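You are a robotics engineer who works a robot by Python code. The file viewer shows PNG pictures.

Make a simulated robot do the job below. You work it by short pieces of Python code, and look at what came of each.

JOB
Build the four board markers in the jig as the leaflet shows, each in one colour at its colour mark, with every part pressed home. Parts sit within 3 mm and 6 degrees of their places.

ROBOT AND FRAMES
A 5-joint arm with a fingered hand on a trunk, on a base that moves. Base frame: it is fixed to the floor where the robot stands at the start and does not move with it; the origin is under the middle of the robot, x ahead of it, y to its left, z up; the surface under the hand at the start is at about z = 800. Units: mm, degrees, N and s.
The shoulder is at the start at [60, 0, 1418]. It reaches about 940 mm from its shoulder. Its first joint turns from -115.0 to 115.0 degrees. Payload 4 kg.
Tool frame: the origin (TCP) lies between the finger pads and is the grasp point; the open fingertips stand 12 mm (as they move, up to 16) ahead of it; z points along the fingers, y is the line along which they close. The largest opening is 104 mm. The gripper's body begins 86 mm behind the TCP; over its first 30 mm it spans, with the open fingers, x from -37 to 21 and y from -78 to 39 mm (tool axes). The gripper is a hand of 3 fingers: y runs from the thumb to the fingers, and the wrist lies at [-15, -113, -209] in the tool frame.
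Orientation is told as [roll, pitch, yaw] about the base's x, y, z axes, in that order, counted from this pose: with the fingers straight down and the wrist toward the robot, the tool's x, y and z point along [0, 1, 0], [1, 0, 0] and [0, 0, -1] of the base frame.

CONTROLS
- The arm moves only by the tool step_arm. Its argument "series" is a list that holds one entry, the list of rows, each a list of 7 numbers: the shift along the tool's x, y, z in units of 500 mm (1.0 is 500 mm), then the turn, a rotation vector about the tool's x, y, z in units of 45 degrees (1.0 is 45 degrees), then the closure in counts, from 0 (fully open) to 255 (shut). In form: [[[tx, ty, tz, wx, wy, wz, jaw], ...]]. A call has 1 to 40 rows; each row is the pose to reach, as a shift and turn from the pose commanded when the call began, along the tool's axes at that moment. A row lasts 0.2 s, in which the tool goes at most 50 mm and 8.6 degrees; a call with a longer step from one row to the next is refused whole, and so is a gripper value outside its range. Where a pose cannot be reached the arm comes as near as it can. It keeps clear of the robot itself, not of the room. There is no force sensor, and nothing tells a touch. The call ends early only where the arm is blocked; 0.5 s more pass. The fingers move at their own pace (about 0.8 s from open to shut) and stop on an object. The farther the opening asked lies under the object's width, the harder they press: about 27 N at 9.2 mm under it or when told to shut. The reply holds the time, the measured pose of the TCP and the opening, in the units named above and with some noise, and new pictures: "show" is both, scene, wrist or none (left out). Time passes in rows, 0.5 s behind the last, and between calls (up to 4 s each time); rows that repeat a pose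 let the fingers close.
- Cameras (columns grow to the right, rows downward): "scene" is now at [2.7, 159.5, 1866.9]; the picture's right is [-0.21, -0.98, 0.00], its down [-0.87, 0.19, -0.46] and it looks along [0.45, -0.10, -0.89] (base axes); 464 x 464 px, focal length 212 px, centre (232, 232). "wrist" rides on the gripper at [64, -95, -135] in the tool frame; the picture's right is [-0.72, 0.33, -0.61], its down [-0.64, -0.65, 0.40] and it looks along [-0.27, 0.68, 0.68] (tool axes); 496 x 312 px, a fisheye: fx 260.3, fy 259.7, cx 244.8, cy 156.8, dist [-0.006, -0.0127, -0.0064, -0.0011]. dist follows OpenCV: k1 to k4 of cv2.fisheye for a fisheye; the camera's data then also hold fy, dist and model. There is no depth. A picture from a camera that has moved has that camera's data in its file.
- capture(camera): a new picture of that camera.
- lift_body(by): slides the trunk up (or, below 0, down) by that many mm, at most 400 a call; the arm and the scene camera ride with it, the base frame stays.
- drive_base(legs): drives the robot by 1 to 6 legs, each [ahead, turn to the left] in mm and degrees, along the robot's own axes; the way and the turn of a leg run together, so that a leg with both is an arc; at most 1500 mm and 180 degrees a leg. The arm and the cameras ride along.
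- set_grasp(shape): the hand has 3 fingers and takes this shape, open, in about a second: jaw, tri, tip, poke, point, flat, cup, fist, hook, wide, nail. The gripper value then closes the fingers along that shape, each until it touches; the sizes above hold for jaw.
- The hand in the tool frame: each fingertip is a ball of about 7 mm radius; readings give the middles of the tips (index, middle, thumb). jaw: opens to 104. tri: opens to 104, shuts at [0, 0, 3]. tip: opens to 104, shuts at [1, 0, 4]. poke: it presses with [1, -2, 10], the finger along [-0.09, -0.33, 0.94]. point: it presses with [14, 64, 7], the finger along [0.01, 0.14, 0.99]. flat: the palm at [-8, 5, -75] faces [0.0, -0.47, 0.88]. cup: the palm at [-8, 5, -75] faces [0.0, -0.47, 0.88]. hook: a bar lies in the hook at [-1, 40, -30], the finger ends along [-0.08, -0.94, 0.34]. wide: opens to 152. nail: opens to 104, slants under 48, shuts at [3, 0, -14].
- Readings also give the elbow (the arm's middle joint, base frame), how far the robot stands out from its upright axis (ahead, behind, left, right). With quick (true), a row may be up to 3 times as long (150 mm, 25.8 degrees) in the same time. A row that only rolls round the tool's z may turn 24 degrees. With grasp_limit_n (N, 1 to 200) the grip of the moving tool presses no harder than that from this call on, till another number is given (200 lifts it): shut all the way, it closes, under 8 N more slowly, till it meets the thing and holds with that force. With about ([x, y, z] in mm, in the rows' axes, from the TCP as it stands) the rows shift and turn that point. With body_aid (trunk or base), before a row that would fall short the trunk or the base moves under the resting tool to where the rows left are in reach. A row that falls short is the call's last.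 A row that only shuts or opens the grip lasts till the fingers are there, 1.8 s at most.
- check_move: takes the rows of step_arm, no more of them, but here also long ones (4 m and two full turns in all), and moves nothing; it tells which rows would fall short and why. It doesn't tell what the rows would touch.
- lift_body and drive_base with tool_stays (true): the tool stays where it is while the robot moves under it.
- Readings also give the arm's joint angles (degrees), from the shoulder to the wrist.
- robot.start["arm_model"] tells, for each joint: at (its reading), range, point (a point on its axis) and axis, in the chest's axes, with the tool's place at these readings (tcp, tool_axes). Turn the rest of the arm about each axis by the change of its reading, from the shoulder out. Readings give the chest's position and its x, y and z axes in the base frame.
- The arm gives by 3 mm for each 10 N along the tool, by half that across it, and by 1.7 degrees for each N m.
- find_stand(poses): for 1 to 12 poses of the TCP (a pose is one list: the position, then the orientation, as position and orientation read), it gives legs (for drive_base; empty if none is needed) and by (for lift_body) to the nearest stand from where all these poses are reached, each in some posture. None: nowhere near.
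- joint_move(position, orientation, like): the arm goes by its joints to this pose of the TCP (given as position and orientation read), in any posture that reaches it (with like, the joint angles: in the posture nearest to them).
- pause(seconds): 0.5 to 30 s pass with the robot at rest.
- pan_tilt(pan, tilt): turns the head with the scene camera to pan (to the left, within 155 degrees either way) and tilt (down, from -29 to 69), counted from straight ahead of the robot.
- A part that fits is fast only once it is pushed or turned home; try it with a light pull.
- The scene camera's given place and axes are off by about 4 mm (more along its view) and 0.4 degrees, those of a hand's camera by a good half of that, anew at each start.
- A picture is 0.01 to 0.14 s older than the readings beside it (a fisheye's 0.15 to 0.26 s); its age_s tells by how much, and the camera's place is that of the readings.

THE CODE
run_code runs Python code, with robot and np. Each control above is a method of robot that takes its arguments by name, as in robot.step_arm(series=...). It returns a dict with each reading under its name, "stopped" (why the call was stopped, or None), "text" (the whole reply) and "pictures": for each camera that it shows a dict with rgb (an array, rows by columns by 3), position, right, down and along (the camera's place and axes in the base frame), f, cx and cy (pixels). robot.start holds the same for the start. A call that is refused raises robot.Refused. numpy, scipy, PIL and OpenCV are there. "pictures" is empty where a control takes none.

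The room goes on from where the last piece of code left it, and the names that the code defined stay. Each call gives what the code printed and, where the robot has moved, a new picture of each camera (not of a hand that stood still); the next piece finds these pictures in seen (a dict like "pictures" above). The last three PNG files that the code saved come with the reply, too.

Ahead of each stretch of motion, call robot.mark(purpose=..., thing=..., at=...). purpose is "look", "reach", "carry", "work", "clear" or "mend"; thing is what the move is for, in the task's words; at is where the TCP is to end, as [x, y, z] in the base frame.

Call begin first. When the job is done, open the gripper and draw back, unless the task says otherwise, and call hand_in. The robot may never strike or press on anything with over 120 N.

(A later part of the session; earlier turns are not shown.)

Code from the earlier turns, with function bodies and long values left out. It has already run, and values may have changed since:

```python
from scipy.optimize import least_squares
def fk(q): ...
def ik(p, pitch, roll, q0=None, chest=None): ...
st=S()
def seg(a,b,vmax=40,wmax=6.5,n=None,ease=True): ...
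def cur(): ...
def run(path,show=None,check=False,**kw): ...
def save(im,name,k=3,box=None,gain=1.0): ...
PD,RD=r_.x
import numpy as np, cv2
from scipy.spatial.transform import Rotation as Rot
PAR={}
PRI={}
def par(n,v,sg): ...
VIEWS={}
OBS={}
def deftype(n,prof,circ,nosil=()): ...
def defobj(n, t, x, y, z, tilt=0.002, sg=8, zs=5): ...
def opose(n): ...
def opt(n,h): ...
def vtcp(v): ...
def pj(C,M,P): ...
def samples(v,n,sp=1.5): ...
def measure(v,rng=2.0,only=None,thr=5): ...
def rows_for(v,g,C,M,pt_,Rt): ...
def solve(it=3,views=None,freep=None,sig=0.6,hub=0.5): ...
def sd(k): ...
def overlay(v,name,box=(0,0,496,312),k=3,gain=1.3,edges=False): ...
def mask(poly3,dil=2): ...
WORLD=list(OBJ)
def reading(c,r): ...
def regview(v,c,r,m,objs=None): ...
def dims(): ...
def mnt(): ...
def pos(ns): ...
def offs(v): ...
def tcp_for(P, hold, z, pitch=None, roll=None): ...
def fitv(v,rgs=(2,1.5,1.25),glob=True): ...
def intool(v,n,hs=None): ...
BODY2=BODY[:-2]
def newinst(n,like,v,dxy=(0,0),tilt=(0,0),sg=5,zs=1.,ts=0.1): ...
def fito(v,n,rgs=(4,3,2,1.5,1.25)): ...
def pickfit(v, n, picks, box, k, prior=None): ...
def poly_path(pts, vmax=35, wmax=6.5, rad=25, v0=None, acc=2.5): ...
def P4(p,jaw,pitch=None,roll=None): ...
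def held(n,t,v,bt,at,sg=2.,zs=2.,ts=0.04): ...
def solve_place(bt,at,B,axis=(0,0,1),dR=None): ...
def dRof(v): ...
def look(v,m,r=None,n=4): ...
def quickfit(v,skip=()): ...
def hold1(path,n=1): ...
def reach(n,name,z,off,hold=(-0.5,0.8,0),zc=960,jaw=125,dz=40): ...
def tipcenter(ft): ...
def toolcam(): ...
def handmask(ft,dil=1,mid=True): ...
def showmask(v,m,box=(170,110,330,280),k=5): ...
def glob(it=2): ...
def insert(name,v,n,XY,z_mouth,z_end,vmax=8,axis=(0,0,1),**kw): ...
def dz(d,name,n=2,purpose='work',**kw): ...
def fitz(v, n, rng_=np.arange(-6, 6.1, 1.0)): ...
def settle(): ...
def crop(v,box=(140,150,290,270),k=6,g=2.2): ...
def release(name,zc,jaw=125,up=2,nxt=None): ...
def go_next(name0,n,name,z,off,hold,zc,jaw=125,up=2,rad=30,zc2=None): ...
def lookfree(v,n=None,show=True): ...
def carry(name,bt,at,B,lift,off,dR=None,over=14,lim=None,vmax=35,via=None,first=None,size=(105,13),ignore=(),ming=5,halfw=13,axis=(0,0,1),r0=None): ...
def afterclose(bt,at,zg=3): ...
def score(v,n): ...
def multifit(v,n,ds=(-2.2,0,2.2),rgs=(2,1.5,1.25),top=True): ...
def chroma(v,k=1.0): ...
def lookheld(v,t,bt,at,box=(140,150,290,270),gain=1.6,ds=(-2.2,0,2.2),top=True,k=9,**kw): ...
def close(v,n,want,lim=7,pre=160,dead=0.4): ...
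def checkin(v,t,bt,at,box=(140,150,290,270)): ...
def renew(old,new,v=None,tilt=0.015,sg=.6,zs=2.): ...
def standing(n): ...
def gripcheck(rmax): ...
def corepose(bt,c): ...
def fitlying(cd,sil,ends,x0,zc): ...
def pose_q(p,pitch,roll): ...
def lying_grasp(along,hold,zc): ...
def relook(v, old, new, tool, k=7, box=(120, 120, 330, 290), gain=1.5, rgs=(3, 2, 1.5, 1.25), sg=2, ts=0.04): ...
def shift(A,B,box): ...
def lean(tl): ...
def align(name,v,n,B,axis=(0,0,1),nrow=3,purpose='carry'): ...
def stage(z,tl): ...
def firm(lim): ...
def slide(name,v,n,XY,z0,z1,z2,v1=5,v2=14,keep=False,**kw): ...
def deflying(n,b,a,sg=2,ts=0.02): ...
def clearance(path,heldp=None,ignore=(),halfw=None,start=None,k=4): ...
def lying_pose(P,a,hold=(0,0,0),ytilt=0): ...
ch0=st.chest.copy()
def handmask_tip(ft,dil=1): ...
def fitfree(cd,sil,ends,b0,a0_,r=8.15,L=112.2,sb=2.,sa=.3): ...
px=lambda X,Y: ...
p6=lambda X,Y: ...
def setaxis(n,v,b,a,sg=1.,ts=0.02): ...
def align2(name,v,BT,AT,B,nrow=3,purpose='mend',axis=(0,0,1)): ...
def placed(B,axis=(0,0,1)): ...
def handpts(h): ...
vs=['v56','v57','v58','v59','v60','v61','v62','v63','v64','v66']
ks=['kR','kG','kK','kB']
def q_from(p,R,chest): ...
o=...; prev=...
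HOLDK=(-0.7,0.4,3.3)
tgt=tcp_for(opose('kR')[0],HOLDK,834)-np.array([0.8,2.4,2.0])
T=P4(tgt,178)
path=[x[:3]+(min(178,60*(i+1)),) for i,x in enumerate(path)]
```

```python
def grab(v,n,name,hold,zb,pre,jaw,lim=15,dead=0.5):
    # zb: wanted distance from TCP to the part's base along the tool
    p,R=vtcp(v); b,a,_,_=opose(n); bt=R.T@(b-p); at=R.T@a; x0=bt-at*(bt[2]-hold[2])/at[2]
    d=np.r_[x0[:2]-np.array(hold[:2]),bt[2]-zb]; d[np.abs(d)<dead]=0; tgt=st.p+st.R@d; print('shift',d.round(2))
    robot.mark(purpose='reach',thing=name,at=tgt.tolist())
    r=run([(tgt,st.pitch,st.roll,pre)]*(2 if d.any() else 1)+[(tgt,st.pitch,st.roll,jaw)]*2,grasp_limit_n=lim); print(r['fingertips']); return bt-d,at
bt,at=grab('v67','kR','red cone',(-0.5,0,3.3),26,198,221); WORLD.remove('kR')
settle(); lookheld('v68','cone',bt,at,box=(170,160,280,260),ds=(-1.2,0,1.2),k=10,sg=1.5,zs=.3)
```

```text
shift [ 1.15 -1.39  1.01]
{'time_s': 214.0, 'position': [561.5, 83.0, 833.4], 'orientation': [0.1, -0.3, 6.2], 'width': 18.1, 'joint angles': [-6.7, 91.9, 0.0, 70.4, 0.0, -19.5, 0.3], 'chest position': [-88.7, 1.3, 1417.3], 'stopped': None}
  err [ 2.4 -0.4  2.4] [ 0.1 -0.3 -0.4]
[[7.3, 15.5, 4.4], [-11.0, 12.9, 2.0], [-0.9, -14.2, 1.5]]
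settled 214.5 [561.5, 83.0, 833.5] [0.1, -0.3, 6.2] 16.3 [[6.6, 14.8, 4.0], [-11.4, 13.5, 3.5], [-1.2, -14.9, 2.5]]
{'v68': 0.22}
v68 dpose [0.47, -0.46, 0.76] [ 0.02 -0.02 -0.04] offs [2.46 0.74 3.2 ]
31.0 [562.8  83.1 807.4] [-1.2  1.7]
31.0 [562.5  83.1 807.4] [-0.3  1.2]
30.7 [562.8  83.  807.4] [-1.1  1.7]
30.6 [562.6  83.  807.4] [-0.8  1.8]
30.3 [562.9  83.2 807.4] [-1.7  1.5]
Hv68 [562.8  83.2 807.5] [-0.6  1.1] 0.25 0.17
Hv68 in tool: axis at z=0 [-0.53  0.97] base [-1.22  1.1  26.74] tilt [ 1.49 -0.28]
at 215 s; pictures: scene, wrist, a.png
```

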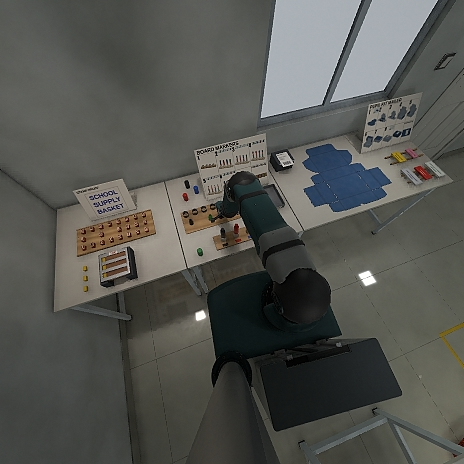

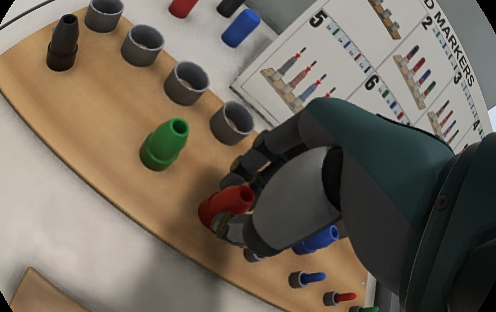

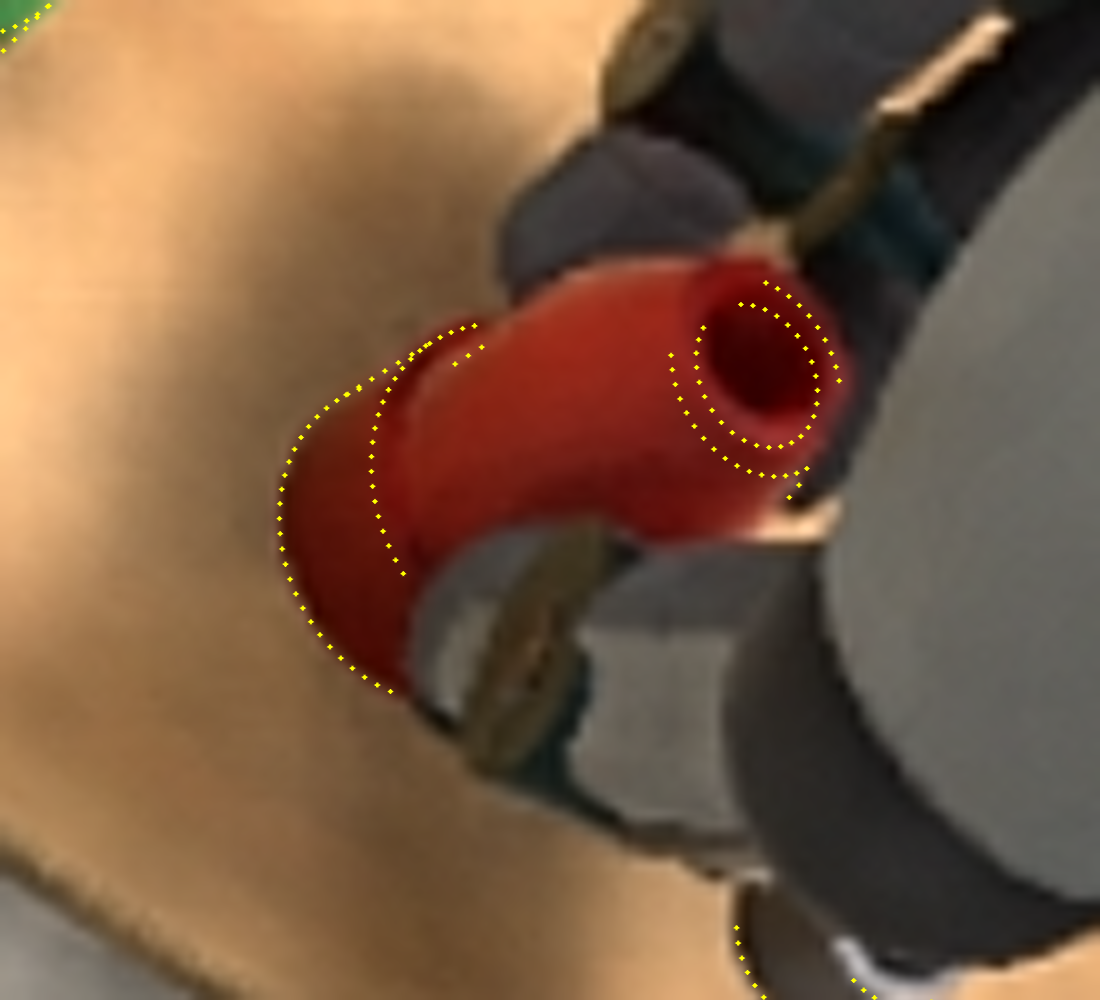

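```python
def thumbmask(ft,dil=1):
    C,M=toolcam(); m=np.zeros((312,496),np.uint8); th=np.array(ft[2],float)
    def circ(P,r):
        u=pj(C,M,P)[0]; R_=r*260/np.linalg.norm(P-C); a=np.linspace(0,2*np.pi,24); return u+R_*np.stack([np.cos(a),np.sin(a)],1)
    def hull(*c): cv2.fillConvexPoly(m,np.round((cv2.convexHull(np.vstack(c).astype(np.float32))[:,0]-.5)*8).astype(np.int32),1,shift=3)
    k=(th[1]+20.8)/-14.6; kn=th+[0,-8+4*min(k,1.5),-17]; by=np.clip(k,-1,1)*5
    hull(circ(th,7.3),circ(kn,8.3)); hull(circ(kn,8.),np.array([(750,655+by*5),(800,700),(760,770+by*6),(722,740+by*7)])/3)
    cv2.fillPoly(m,[np.round(np.array(BODY2+[(835,778+by*5),(790,785+by*5),(745,765+by*5),(718,725+by*4),(718,685+by*4),(752,650+by*5),(760,620),(785,572),(830,505),(890,460),(800,470),(790,400),(810,365)])/3).astype(np.int32)],1)
    if dil: m=cv2.dilate(m,np.ones((2*dil+1,2*dil+1),np.uint8))
    return 1-m
def fitheld(v,n,ds=(-2,0,2),H=42,hb=23,rgs=(2,1.5,1.25),pr=3):
    # multi-start over tilt about the grip point
    ks=[n+'.'+x for x in ('x','y','z','tx','ty')]; x0=np.array([PRI[k][0] for k in ks]); V=VIEWS[v]; allobs=OBS[v]; OBS[v]=[]; res=[]
    keep=V['objs']; b0=opose(n)[0]; V['objs']=[m for m in keep if np.linalg.norm(opose(m)[0][:2]-b0[:2])<50]
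    free=V['free']; V['free']=thumbmask(V['raw'][1]['fingertips']); chroma(v,1.0)
    for a in ds:
        for b in ds:
            for s_ in (0,1):
                t=np.array([a,b])/max(H-hb,hb); 
                dx=np.r_[-t*hb,0,t] if s_ else np.r_[a*.7,b*.7,0,0,0]
                if s_ and a==0 and b==0: continue
                for k,x in zip(ks,x0+dx): PAR[k]=x
                for rg in rgs: measure(v,rg,only=[n]); solve(1,views=[v],freep=lambda k:k.startswith(n+'.'))
                res.append((score(v,n)-.5*sum(((PAR[k]-PRI[k][0])/PRI[k][1])**2 for k in ks),[PAR[k] for k in ks]))
    res.sort(key=lambda r:-r[0])
    for r_ in res[:pr]: print(round(r_[0],1),np.round(r_[1][:3],1),np.degrees(r_[1][3:]).round(1))
    for k,x in zip(ks,res[0][1]): PAR[k]=x
    V['objs']=keep; OBS[v]=allobs; fito(v,n,(1.25,1.25)); chroma(v,.5); V['free2']=V['free']; return free
def lookheld(v,t,bt,at,box=(170,160,280,260),gain=1.6,k=10,ds=(-2,0,2),H=42,hb=23,new=True,**kw):
    n='H'+v
    if new: look(v,handmask(st.last['fingertips']))
    held(n,t,v,bt,at,**kw); quickfit(v,[n]); free=fitheld(v,n,ds,H,hb); o=intool(v,n); overlay(v,'a.png',box,k,gain); VIEWS[v]['free']=free; return o
o=lookheld('v68','cone',bt,at,new=False,sg=1.5,zs=.5,ts=0.08)
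```

```text
{'v68': 0.18}
v68 dpose [0.48, -0.48, 0.95] [ 0.02  0.01 -0.03] offs [2.46 0.72 3.38]
65.2 [562.3  83.5 808.4] [1.9 1.7]
64.0 [562.2  83.4 808.3] [1.9 1.5]
61.1 [562.   83.1 808.2] [2.4 1.8]
Hv68 [562.2  83.3 808.4] [2.  1.9] 0.29 0.17
Hv68 in tool: axis at z=0 [-0.09  1.56] base [-0.98  0.46 25.97] tilt [1.96 2.43]
at 215 s; pictures: a.png
```

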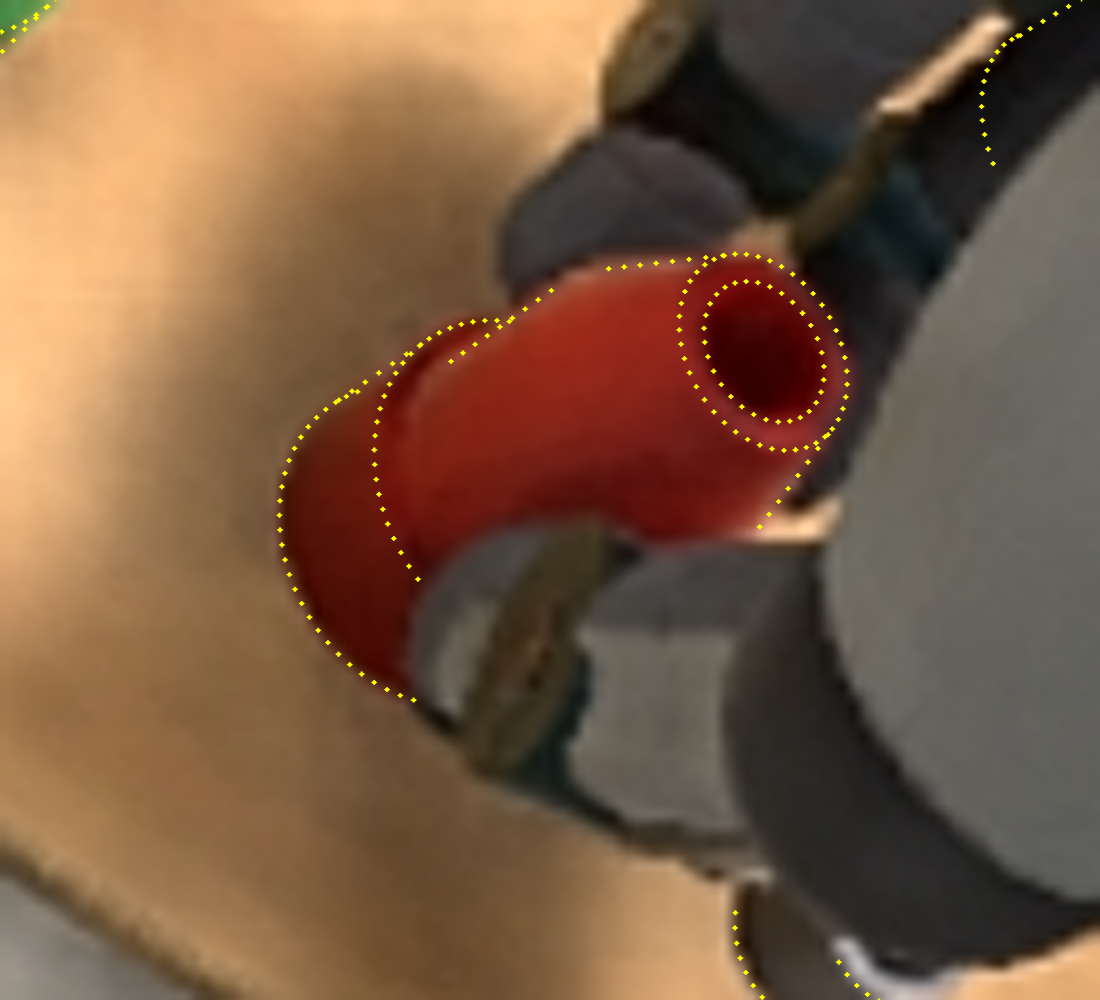

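```python
bt,at=o
defobj('jcR','core',426.7,24.0,816.8,tilt=0.01,sg=1.2,zs=1.); WORLD.append('jcR')
M_=opt('jbR',105)
carry('red cone',bt,at,np.r_[M_[:2],934],125,off=(1.5,1.5,2.0),over=16,size=(42,13),halfw=9,ming=2,r0=60)
settle(); o=lookheld('v69','cone',bt,at,box=(130,150,290,300),k=7,ds=(-1.2,0,1.2),sg=1.,zs=.5,ts=0.05)
```

```text
gaps [('jcR', 2.9, 'part', [424.0, 23.0, 958.0]), ('jbR', 14.3, 'part', [424.0, 23.0, 958.0]), ('hnK', 23.6, 'part', [559.0, 83.0, 841.0]), ('nK', 27.2, 'part', [559.0, 83.0, 833.0])]
{'time_s': 217.4, 'position': [424.5, 23.3, 958.5], 'orientation': [2.3, -2.7, -1.9], 'width': 16.7, 'joint angles': [-0.9, 66.6, 0.0, 118.9, 0.0, -45.2, 3.5], 'chest position': [-88.8, 1.2, 1417.3], 'stopped': None}
  err [0.9 0.7 0.6] [ 0.3 -0.3 -0. ]
settled 217.9 [424.7, 23.3, 958.5] [2.2, -2.7, -1.9] 16.7 [[6.6, 14.8, 4.0], [-11.5, 13.8, 3.2], [0.4, -14.7, 2.9]]
{'v69': 0.25}
v69 dpose [-0.31, -0.28, 0.4] [ 0.01  0.08 -0.06] offs [0.77 1.83 1.07]
84.3 [425.3  24.5 932.8] [-1.1 -0.3]
83.7 [425.3  24.5 932.8] [-1.  -0.2]
82.6 [425.6  24.5 932.9] [-1.6 -0.2]
Hv69 [425.4  24.4 932.8] [-1.1 -0.3] 0.31 0.15
Hv69 in tool: axis at z=0 [-0.1   0.47] base [-1.04 -0.18 26.18] tilt [2.05 1.42]
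at 218 s; pictures: scene, wrist, a.png
```

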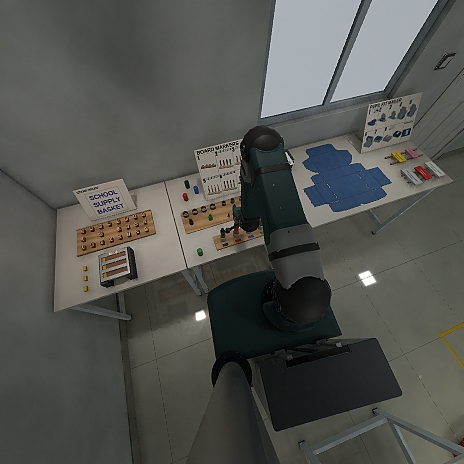

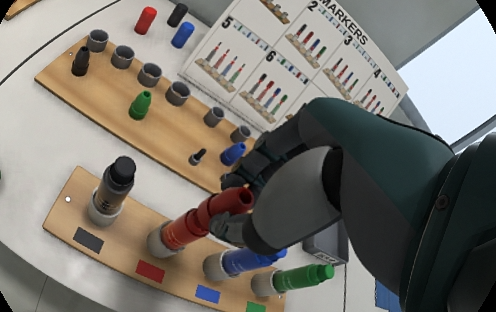

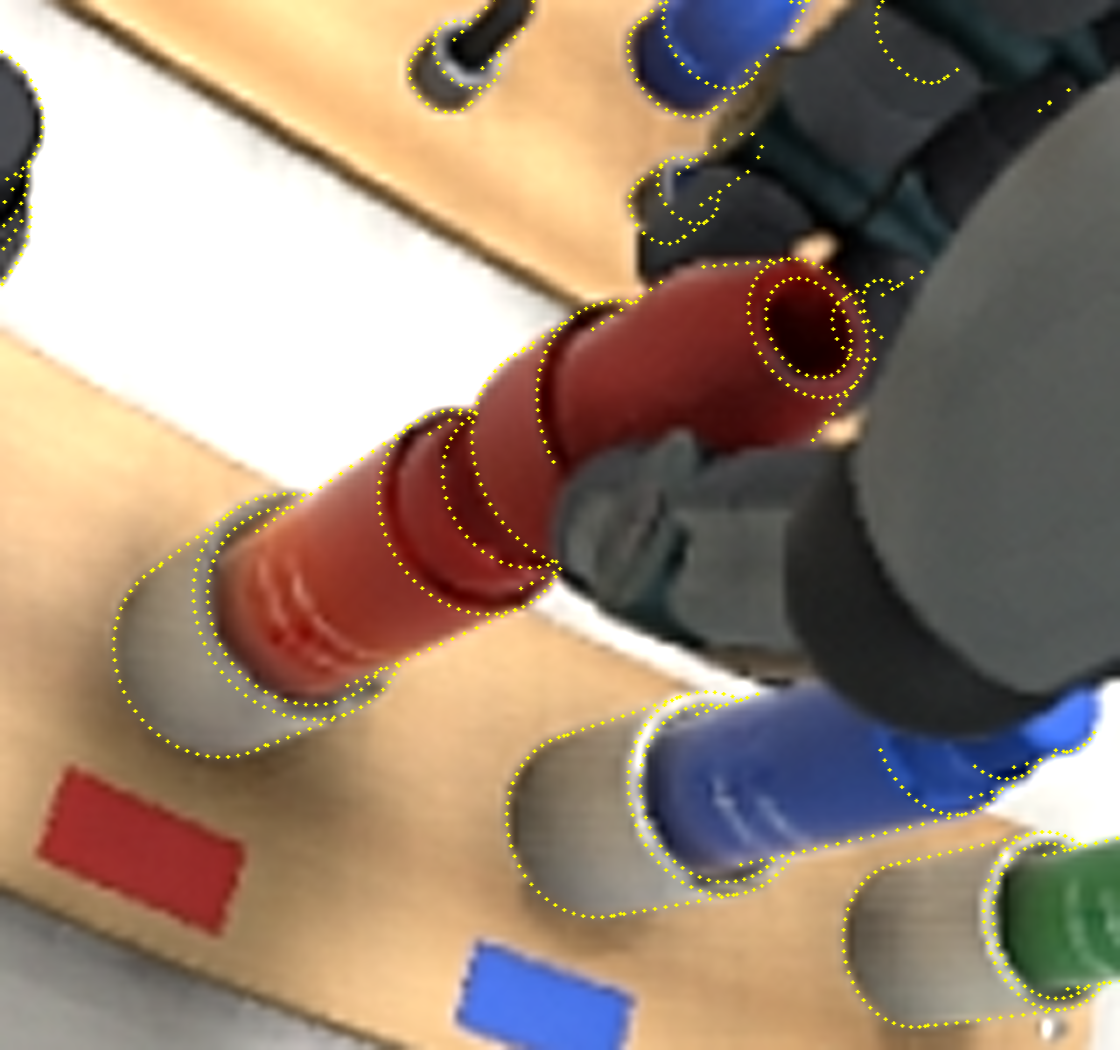

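```python
def rebarrel(v,old,new,rgs=(2,1.5,1.25)):
    b=opose(old)[0]; defobj(new,'barrel',b[0],b[1],'zs',tilt=0.003,sg=1.2); WORLD[WORLD.index(old)]=new
    V=VIEWS[v]; V['objs'][V['objs'].index(old)]=new; OBS[v]=[g for g in OBS[v] if g['o']!=old]; chroma(v,1.); fito(v,new,rgs); chroma(v,.5)
rebarrel('v69','jbR','jbR2'); overlay('v69','a.png',(140,170,240,265),11,1.8); print(opt('jbR2',105))
```

```text
jbR2 [427.3  23.8 812.6] [-0.  -0.1] 0.3 0.26
[427.25885954  23.75580462 917.59198147]
at 218 s; pictures: a.png
```

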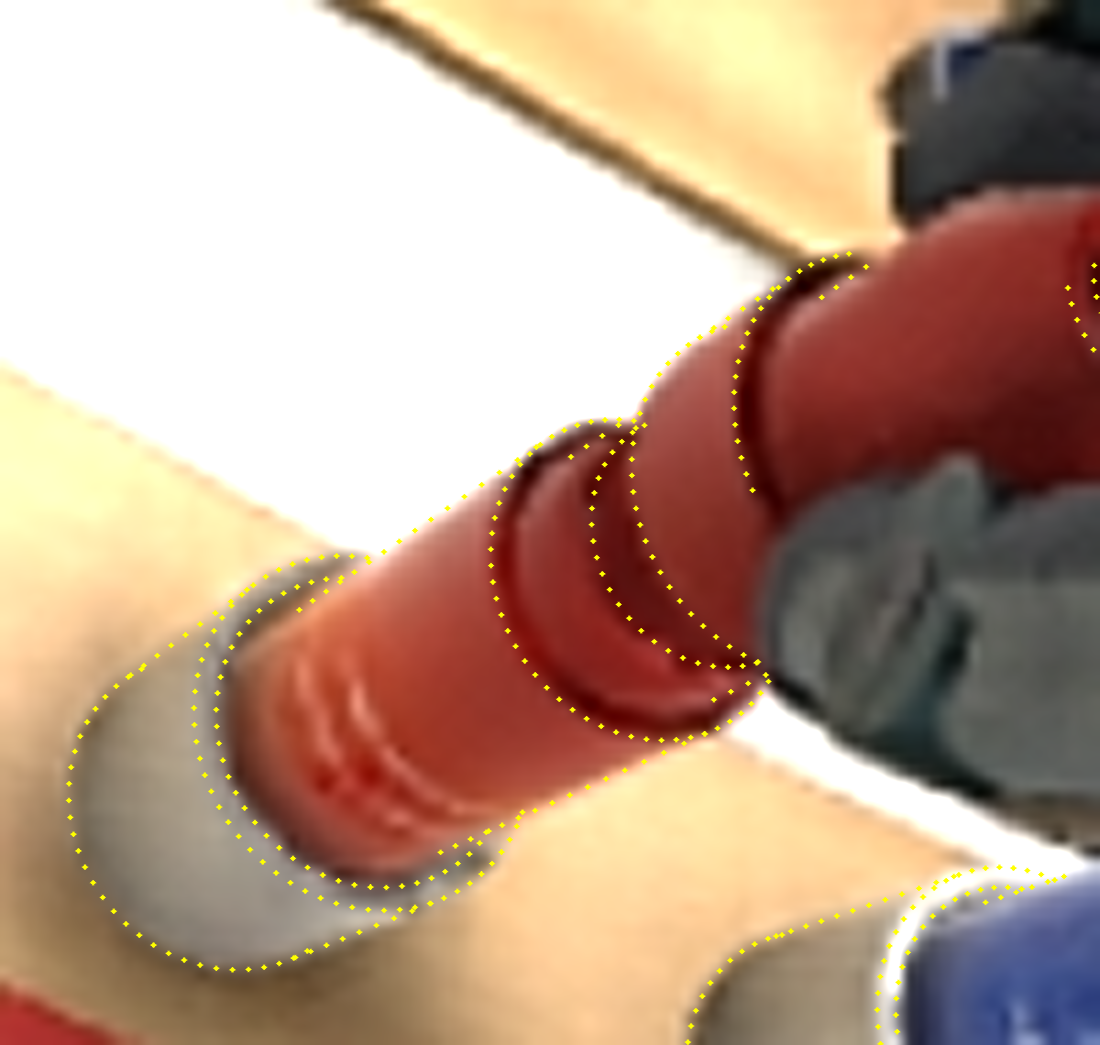

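```python
def goto(name,v,n,B,z0=None,n0=2,n1=4,axis=(0,0,1),purpose='carry',o=None,**kw):
    bt,at=o or intool(v,n); off=offs(v); dR=dRof(v); j=st.jaw
    def pl(B):
        p,pi,ro=solve_place(bt,at,B,axis,dR); return (p-off,pi,ro,j)
    T=pl(np.array(B,float)); path=[]; A=cur()
    if z0 is not None:
        A=pl(np.r_[B[:2],z0]); path=seg(cur(),A,n=n0,ease=False); print('corr',(A[0]-st.p).round(2),round(A[1]-st.pitch,2),round(A[2]-st.roll,2))
    path+=seg(A,T,n=n1); robot.mark(purpose=purpose,thing=name,at=T[0].tolist()); run(path,**kw); return bt,at
M_=opt('jbR2',105)
bt,at=goto('red cone','v69','Hv69',np.r_[M_[:2],920.5],932,n0=1,n1=4)
settle(); o=lookheld('v70','cone',bt,at,box=(140,160,270,270),k=9,ds=(-1,0,1),sg=1.,zs=.4,ts=0.04); print('target',M_)
```

```text
Hv69 in tool: axis at z=0 [-0.1   0.47] base [-1.04 -0.18 26.18] tilt [2.05 1.42]
corr [ 2.43 -0.58 -0.82] 1.14 -0.39
{'time_s': 219.3, 'position': [427.7, 24.1, 947.3], 'orientation': [1.7, -1.4, -1.5], 'width': 16.7, 'joint angles': [-0.9, 68.3, 0.0, 116.6, 0.0, -43.4, 3.0], 'chest position': [-88.7, 1.3, 1417.3], 'stopped': None}
  err [1.7 2.1 1.7] [ 0.  -0.1  0.1]
settled 219.8 [427.8, 24.1, 947.5] [1.7, -1.4, -1.5] 16.7 [[6.6, 14.8, 4.0], [-11.5, 13.8, 3.2], [0.4, -14.7, 2.9]]
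{'v70': 0.21}
v70 dpose [-0.1, -0.57, 0.25] [ 0.04  0.08 -0.  ] offs [1.49 2.25 1.77]
81.8 [428.2  24.2 921.2] [-0.3 -0.1]
81.2 [428.2  24.  921.2] [-0.3  0.3]
81.0 [428.2  24.  921.2] [-0.2  0.2]
Hv70 [428.2  24.  921.2] [-0.3  0.2] 0.33 0.16
Hv70 in tool: axis at z=0 [-0.16  0.57] base [-1.13  0.03 26.21] tilt [2.12 1.17]
target [427.25885954  23.75580462 917.59198147]
at 220 s; pictures: scene, wrist, a.png
```

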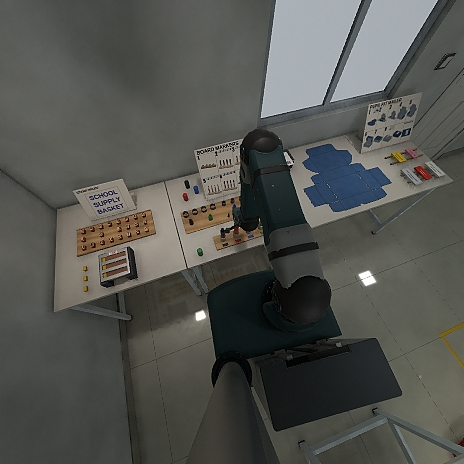

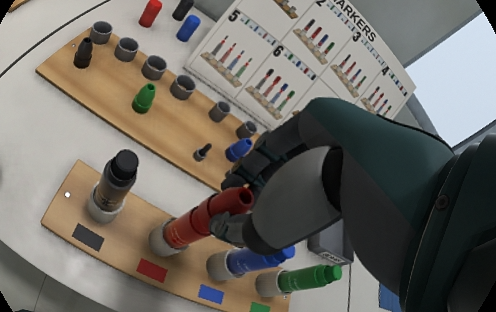

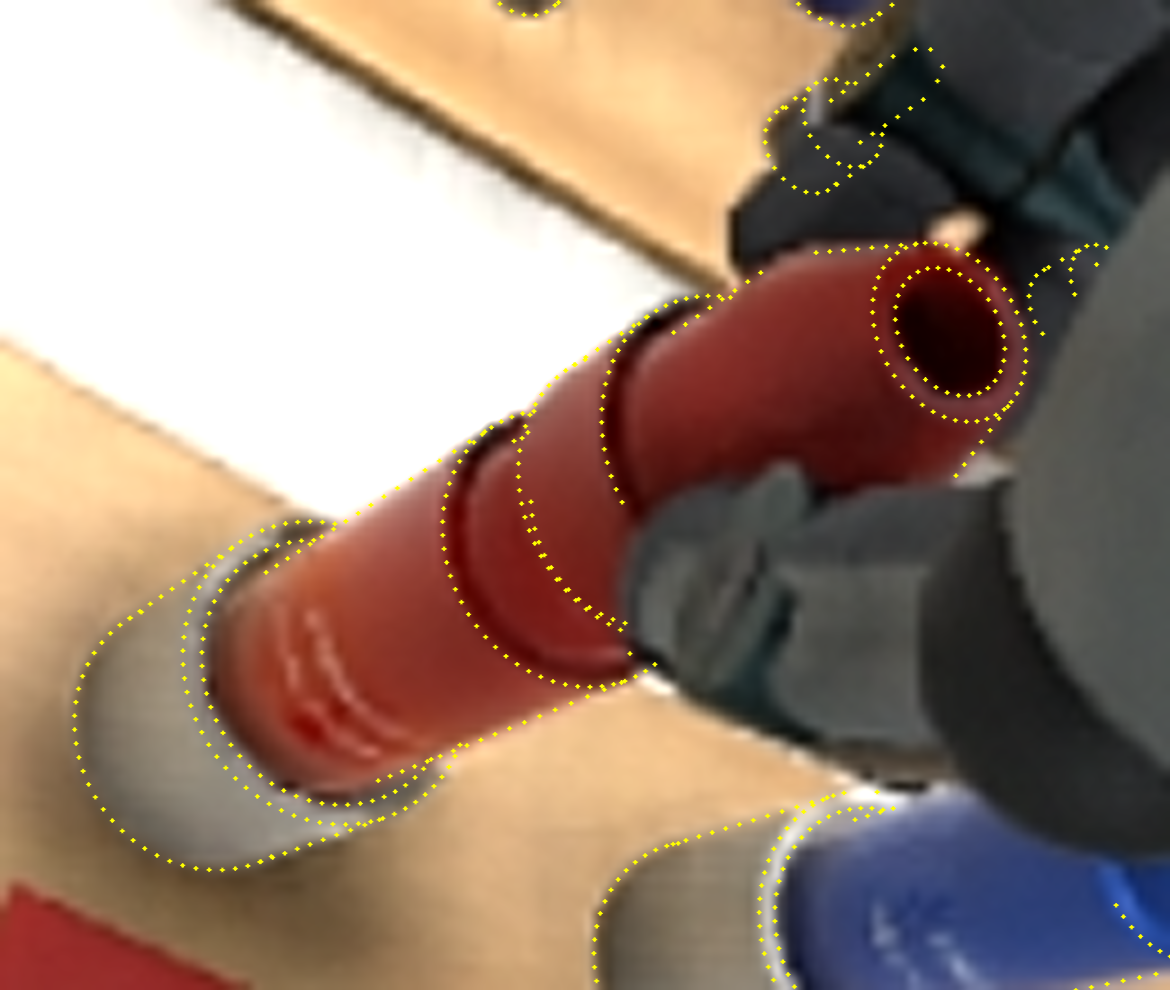

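```python
bt,at=goto('red cone','v70','Hv70',np.r_[M_[:2]-[0.2,0],910],920,n0=1,n1=4,purpose='work')
settle(); o=lookheld('v71','cone',bt,at,box=(140,160,270,270),k=9,ds=(-1,0,1),sg=1.,zs=.6,ts=0.04); print('target',M_)
```

```text
Hv70 in tool: axis at z=0 [-0.16  0.57] base [-1.13  0.03 26.21] tilt [2.12 1.17]
corr [-1.02 -0.36 -1.16] 0.25 0.29
{'time_s': 221.1, 'position': [426.9, 22.5, 936.4], 'orientation': [2.0, -1.0, -2.1], 'width': 16.7, 'joint angles': [-0.7, 70.0, 0.0, 115.1, 0.0, -43.1, 3.3], 'chest position': [-88.6, 1.3, 1417.3], 'stopped': None}
  err [1.9 0.8 1.9] [ 0.2  0.  -0.2]
settled 221.6 [427.0, 22.6, 936.5] [2.0, -0.9, -1.9] 16.7 [[6.6, 14.8, 4.0], [-11.5, 13.8, 3.2], [0.4, -14.7, 2.9]]
{'v71': 0.25}
v71 dpose [-0.25, -0.67, 0.51] [-0.04  0.05 -0.1 ] offs [1.9  1.25 1.94]
92.0 [427.1  23.1 910.1] [ 0.7 -0.9]
91.8 [427.1  23.1 910.2] [ 0.7 -0.8]
91.3 [427.1  23.1 910.2] [ 0.7 -0.8]
Hv71 [427.1  23.1 910.2] [ 0.7 -0.8] 0.29 0.15
Hv71 in tool: axis at z=0 [-0.17  0.5 ] base [-0.76 -0.24 26.21] tilt [1.3  1.62]
target [427.25885954  23.75580462 917.59198147]
at 222 s; pictures: scene, wrist, a.png
```

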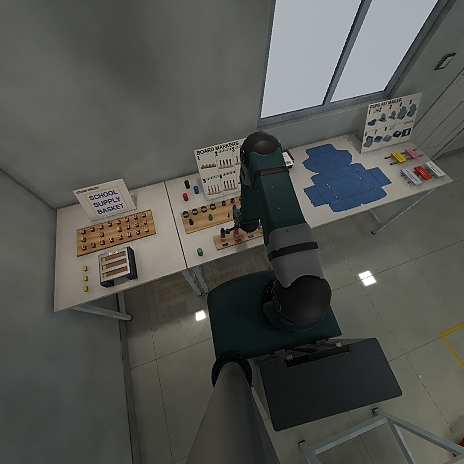

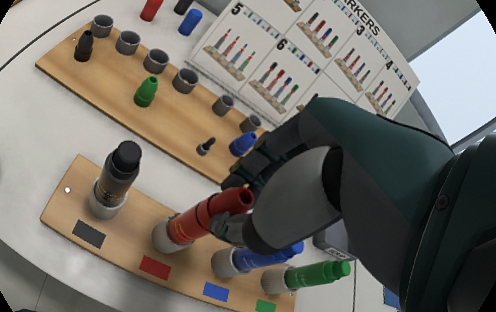

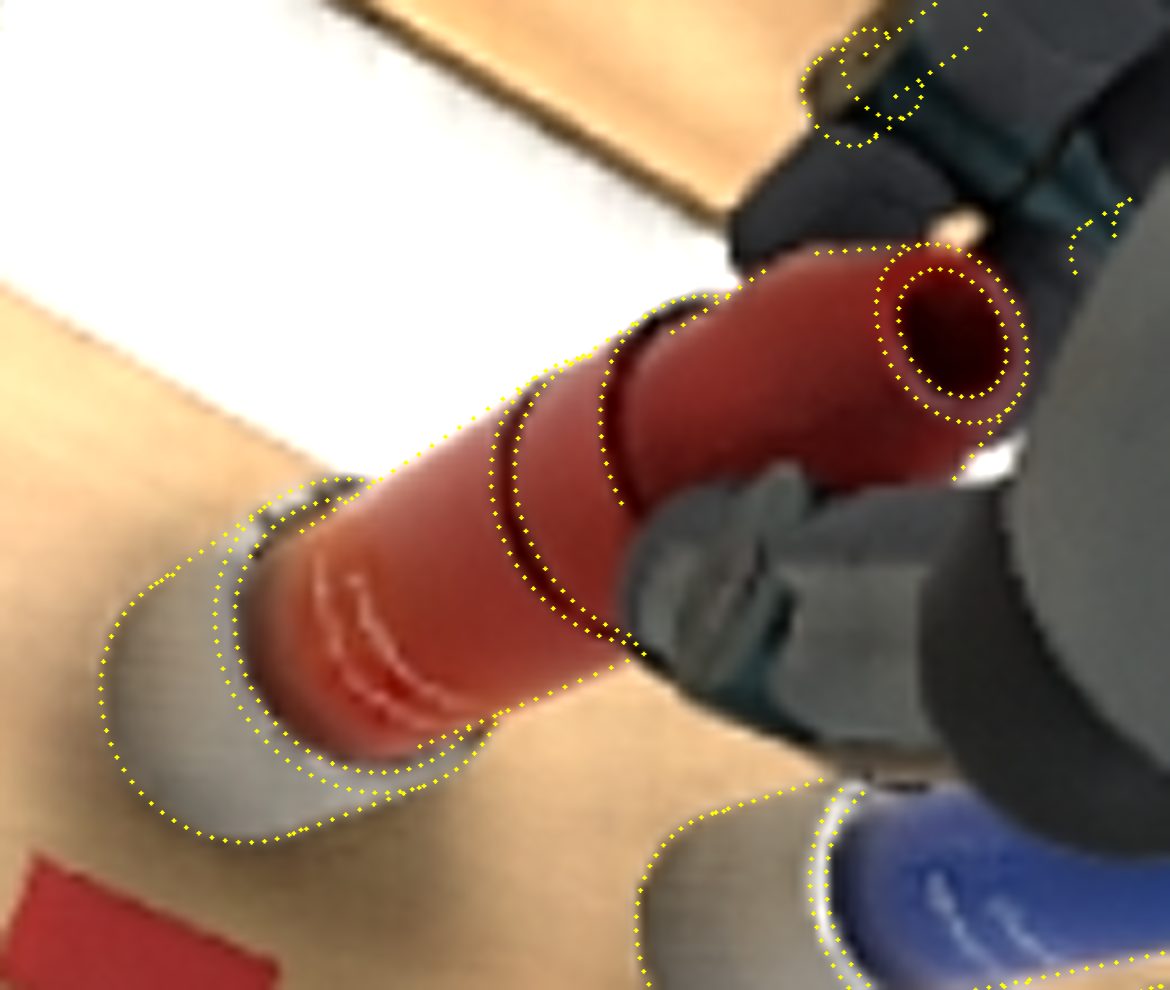

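```python
bt,at=o; P71=cur()
dz(-9,'red cone',n=3)
settle(); o=lookheld('v72','cone',bt+[0,0,-1.5],at,box=(140,160,270,270),k=9,ds=(-1,0,1),sg=1.,zs=1.5,ts=0.04)
```

```text
{'time_s': 222.6, 'position': [426.4, 22.5, 930.2], 'orientation': [2.0, -1.3, -2.0], 'width': 17.2, 'joint angles': [-0.7, 71.0, 0.0, 114.4, 0.0, -43.7, 3.2], 'chest position': [-89.5, -1.0, 1417.9], 'stopped': None}
  err [1.4 0.8 4.7] [ 0.1 -0.3 -0.1]
[[6.6, 14.8, 4.0], [-10.9, 14.1, 2.2], [0.4, -14.7, 2.9]]
settled 223.1 [426.6, 22.4, 930.3] [2.0, -1.4, -1.8] 17.9 [[6.7, 15.2, 3.3], [-10.9, 14.1, 2.2], [-0.1, -15.3, 1.6]]
{'v72': 0.25}
v72 dpose [0.58, 0.61, 0.66] [-0.03 -0.04 -0.06] offs [2.22 1.   5.76]
77.1 [427.5  22.9 907.1] [-0.6 -0.2]
76.9 [427.6  22.9 907. ] [-0.7 -0.3]
75.2 [427.5  22.9 906.8] [-0.4 -0.5]
Hv72 [427.5  22.9 907.1] [-0.7 -0.2] 0.45 0.22
Hv72 in tool: axis at z=0 [0.13 0.01] base [-0.65 -0.29 24.07] tilt [1.85 0.71]
at 223 s; pictures: scene, wrist, a.png
```

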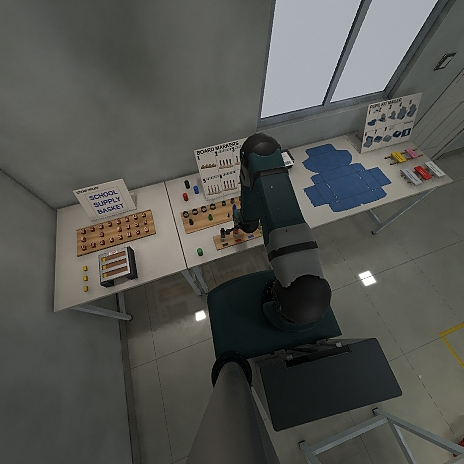

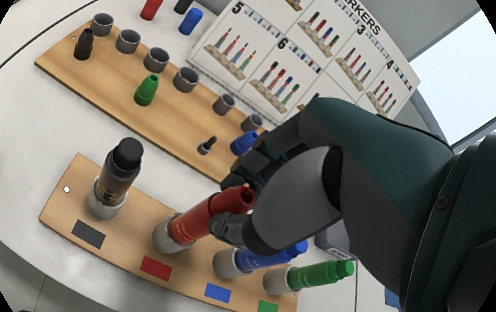

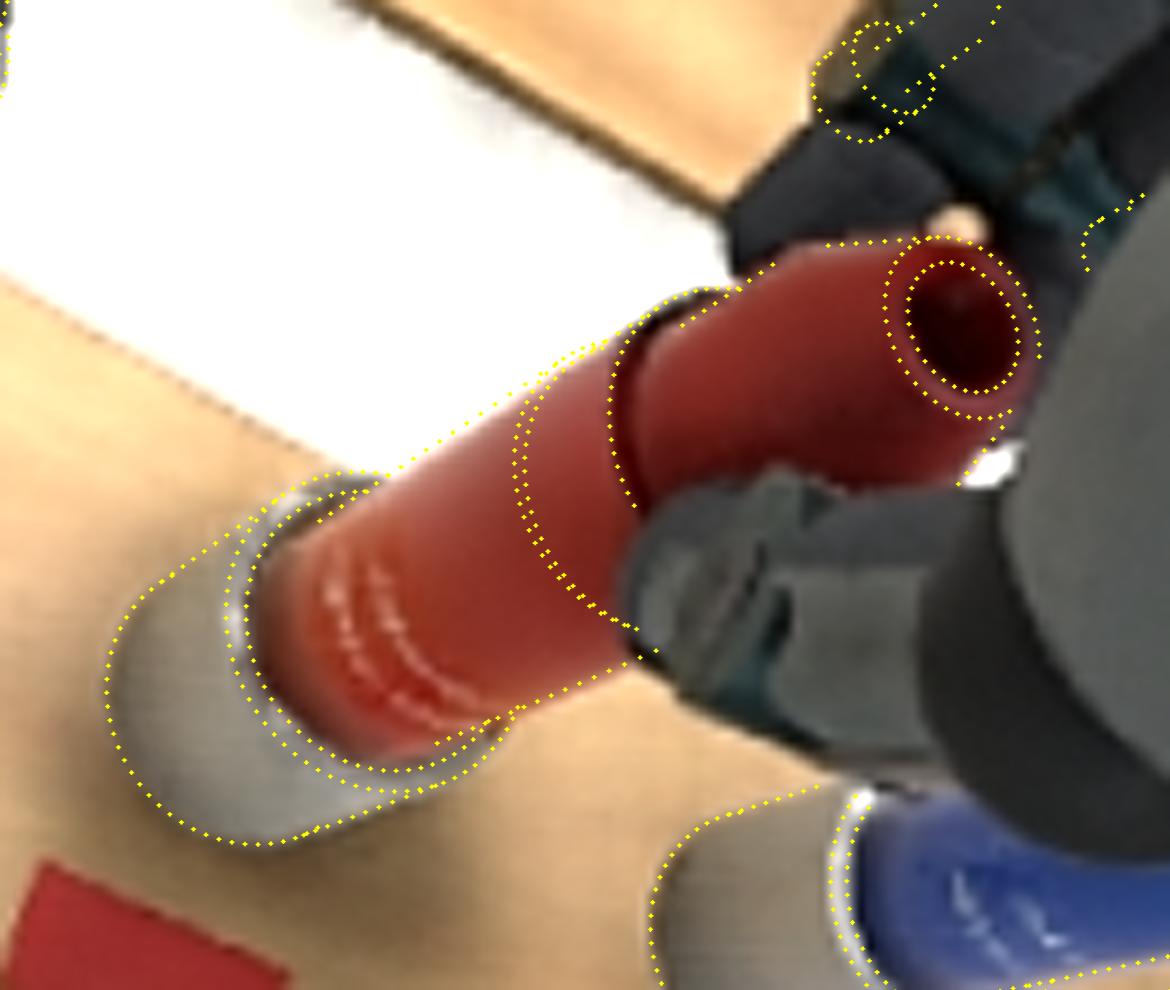

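```python
bt,at=o
dz(9.5,'red cone',n=3)
settle(); o=lookheld('v73','cone',bt+[0,0,1],at,box=(140,160,270,270),k=9,ds=(-1,0,1),sg=1.,zs=1.,ts=0.04); save(VIEWS['v73']['rgb'],'b.png',9,(140,160,270,270),1.8)
```

```text
{'time_s': 224.4, 'position': [426.1, 21.6, 937.2], 'orientation': [1.9, -1.1, -2.0], 'width': 16.3, 'joint angles': [-0.7, 69.9, 0.0, 115.2, 0.0, -43.1, 3.2], 'chest position': [-89.1, 0.6, 1417.4], 'stopped': None}
  err [ 1.1 -0.1  2.2] [ 0.  -0.1 -0.1]
[[5.7, 15.2, 3.6], [-11.1, 14.0, 2.6], [0.3, -16.4, 3.2]]
settled 225.0 [426.2, 21.7, 937.1] [1.9, -1.1, -2.0] 15.2 [[6.9, 14.9, 4.2], [-10.5, 13.9, 3.0], [0.3, -16.4, 3.2]]
{'v73': 0.23}
v73 dpose [0.74, 0.01, 0.36] [-0.01  0.02 -0.03] offs [1.95 1.08 1.87]
77.9 [426.9  23.2 911.6] [-0.8  0.2]
77.6 [426.9  23.1 911.7] [-0.7  0.4]
77.6 [427.   23.1 911.5] [-0.8  0. ]
Hv73 [426.9  23.1 911.5] [-0.8  0.1] 0.43 0.21
Hv73 in tool: axis at z=0 [ 0.4  -0.36] base [-0.54 -0.45 25.31] tilt [2.12 0.2 ]
at 225 s; pictures: scene, wrist, a.png, b.png
```

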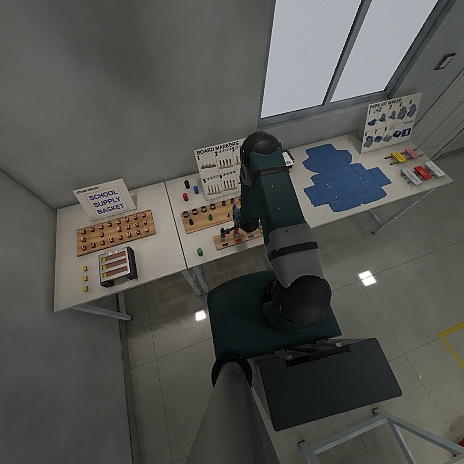

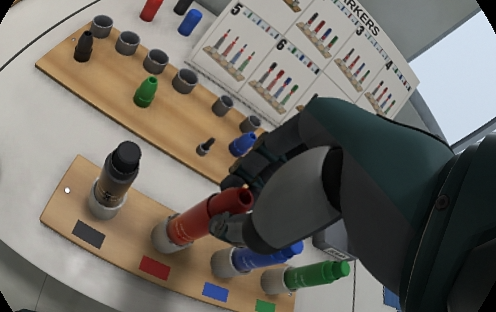

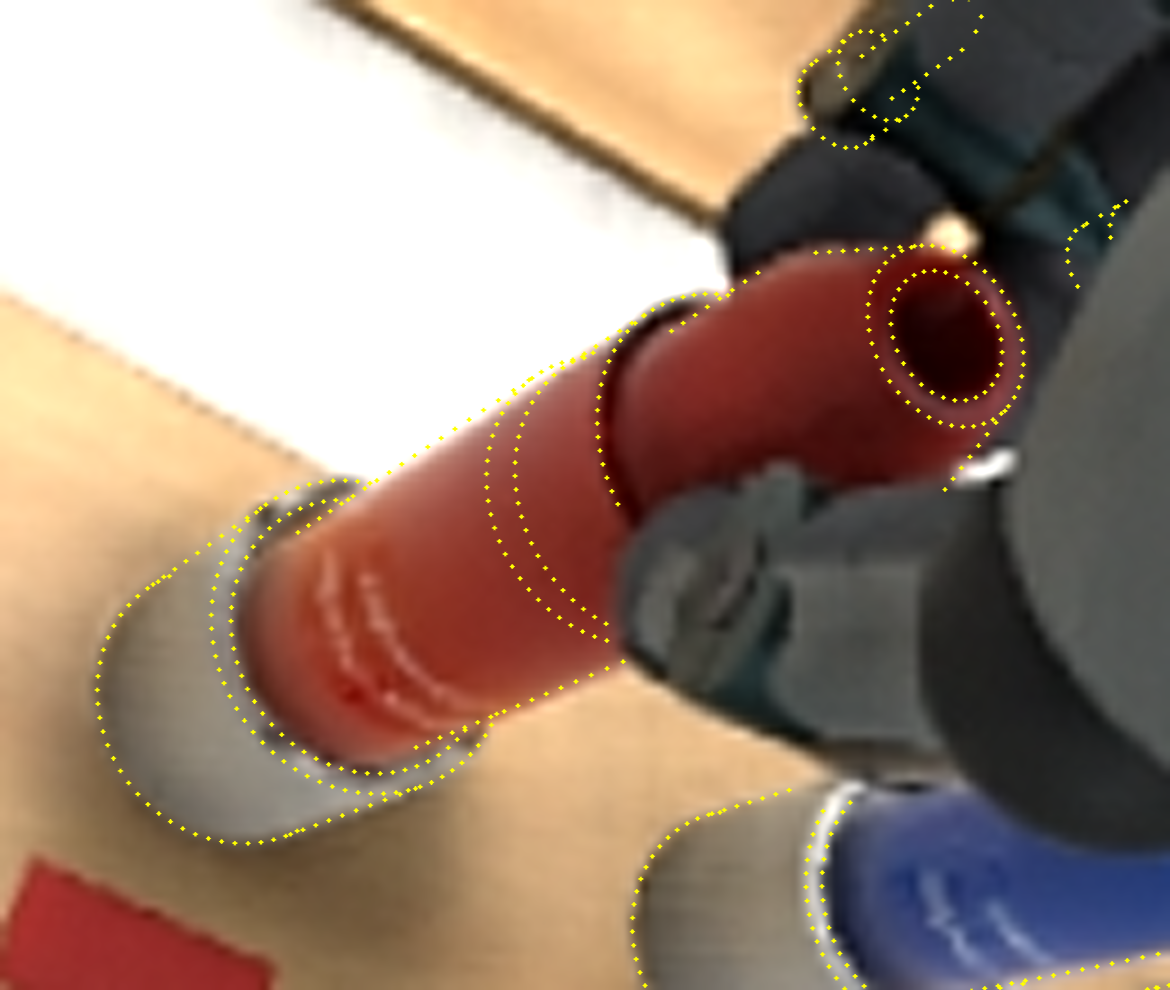

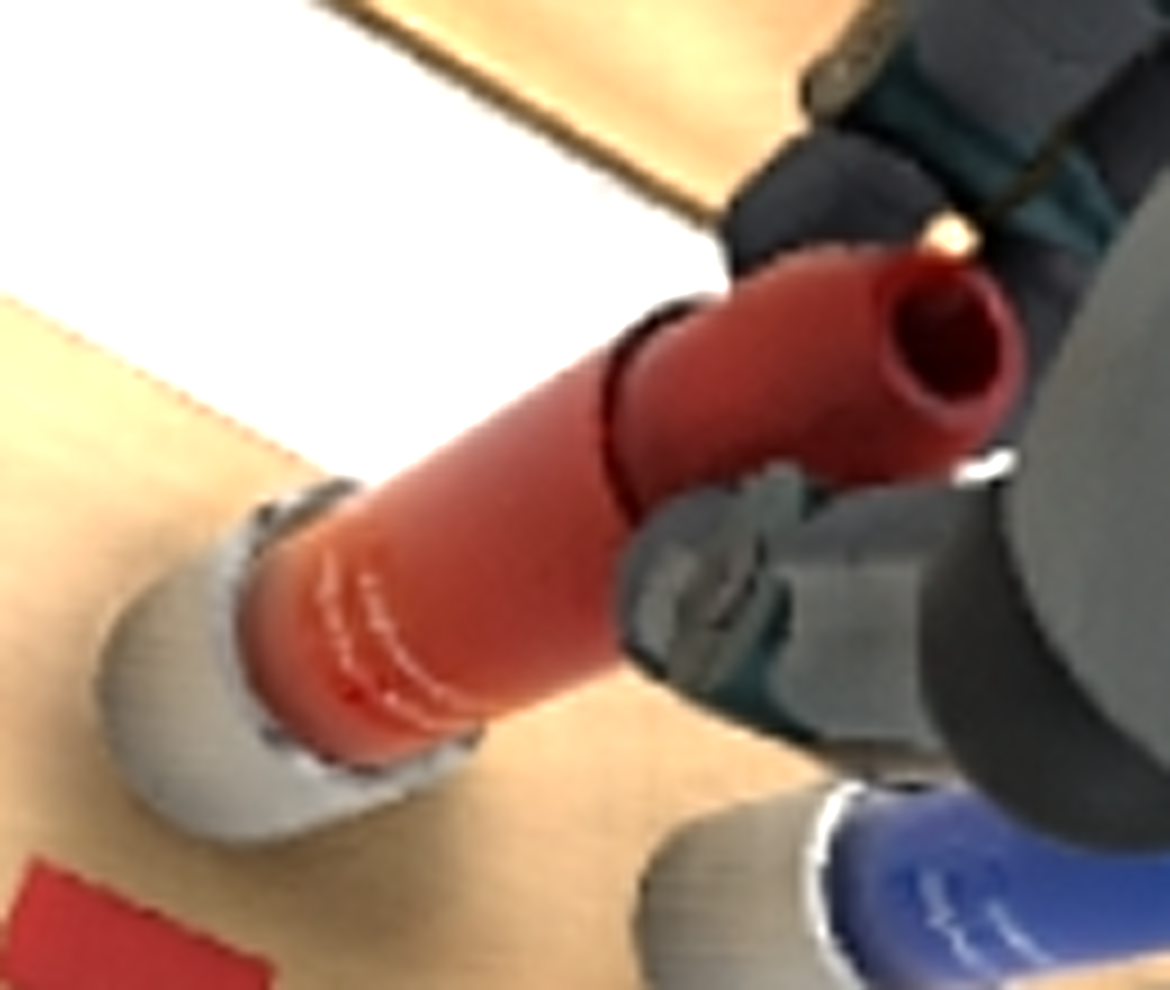

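```python
def stand_on(n,t,barrel,h,sg=1.):
    b=opose(barrel)[0]; defobj(n,t,b[0],b[1],b[2]+h,tilt=0.004,sg=sg,zs=.3); WORLD.append(n)
def setdown_go(name0,down,jaw,zc,name,T,zc2=None,rad=30,ignore=(),ming=3,via=None):
    p0=st.p+[0,0,-down]; j=st.jaw
    a=seg(cur(),(p0,st.pitch,st.roll,j),n=2) if down else []
    rel=[(p0,st.pitch,st.roll,(j+jaw)/2),(p0+[0,0,1],st.pitch,st.roll,jaw)]
    pts=[rel[-1],(np.r_[p0[:2],zc],st.pitch,st.roll,jaw)]+([via] if via else [])+[(np.r_[T[0][:2],zc2 or zc],T[1],T[2],T[3]),T]
    path=poly_path(pts,vmax=40,rad=rad,acc=3.5); g=clearance(path,ignore=ignore,start=rel[-1]); print(len(path))
    if g<ming: raise Exception('too near')
    if a: robot.mark(purpose='work',thing=name0,at=p0.tolist()); run(a)
    robot.mark(purpose='clear',thing=name0,at=np.r_[p0[:2],zc].tolist()); run(rel)
    robot.mark(purpose='reach',thing=name,at=T[0].tolist()); return run(path)
stand_on('jkR','cone','jbR2',94.5); WORLD.remove('jcR')
T=P4(tcp_for(opose('kG')[0],(-0.6,0.6,3.3),834.2)-np.array([2.2,1.2,2.9]),178)
setdown_go('red cone',5,178,985,'green cone',T,zc2=925,rad=[22,50],ignore=('kG',),ming=0)
lookfree('v74','kG',False); overlay('v74','a.png',(150,130,290,270),7,1.6)
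```

```text
gaps [('jkR', 2.5, 'hand0', [425.0, 22.0, 944.0]), ('jbR2', 9.4, 'hand0', [425.0, 22.0, 934.0]), ('hbK', 22.0, 'hand1', [562.0, 144.0, 831.0]), ('hbB', 26.2, 'hand5', [562.0, 144.0, 831.0])]
12
{'time_s': 225.8, 'position': [424.6, 20.7, 933.1], 'orientation': [2.0, -1.1, -2.1], 'width': 15.6, 'joint angles': [-0.7, 70.6, 0.0, 114.8, 0.0, -43.5, 3.2], 'chest position': [-89.2, 0.8, 1417.4], 'stopped': None}
  err [-0.4 -1.   3.1] [ 0.1 -0.1 -0.2]
{'time_s': 227.3, 'position': [424.4, 20.6, 933.4], 'orientation': [2.0, -1.0, -2.0], 'width': 31.9, 'joint angles': [-0.7, 70.5, 0.0, 114.9, 0.0, -43.4, 3.2], 'chest position': [-89.1, 0.7, 1417.4], 'stopped': None}
  err [-0.6 -1.1  2.4] [ 0.2  0.  -0.1]
{'time_s': 230.0, 'position': [563.2, 147.2, 832.5], 'orientation': [0.1, -0.1, 12.2], 'width': 31.8, 'joint angles': [-12.6, 93.5, 0.0, 66.1, 0.0, -16.6, 0.4], 'chest position': [-89.1, 0.7, 1417.4], 'stopped': None}
  err [1.6 2.9 1.2] [ 0.1 -0.1 -0.1]
settled 230.5 [563.5, 147.1, 833.0] [0.1, -0.2, 12.2] 31.8 [[6.0, 23.2, 3.9], [-11.2, 22.7, 4.0], [0.7, -23.8, 2.2]]
{'v74': 0.19}
v74 dpose [0.19, -0.63, -0.27] [ 0.04  0.04 -0.02] offs [1.79 3.4  1.1 ]
kG in tool: axis at z=0 [-2.83  0.54] base [-2.98  0.47 24.13] tilt [0.34 0.15]
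at 231 s; pictures: scene, wrist, a.png
```

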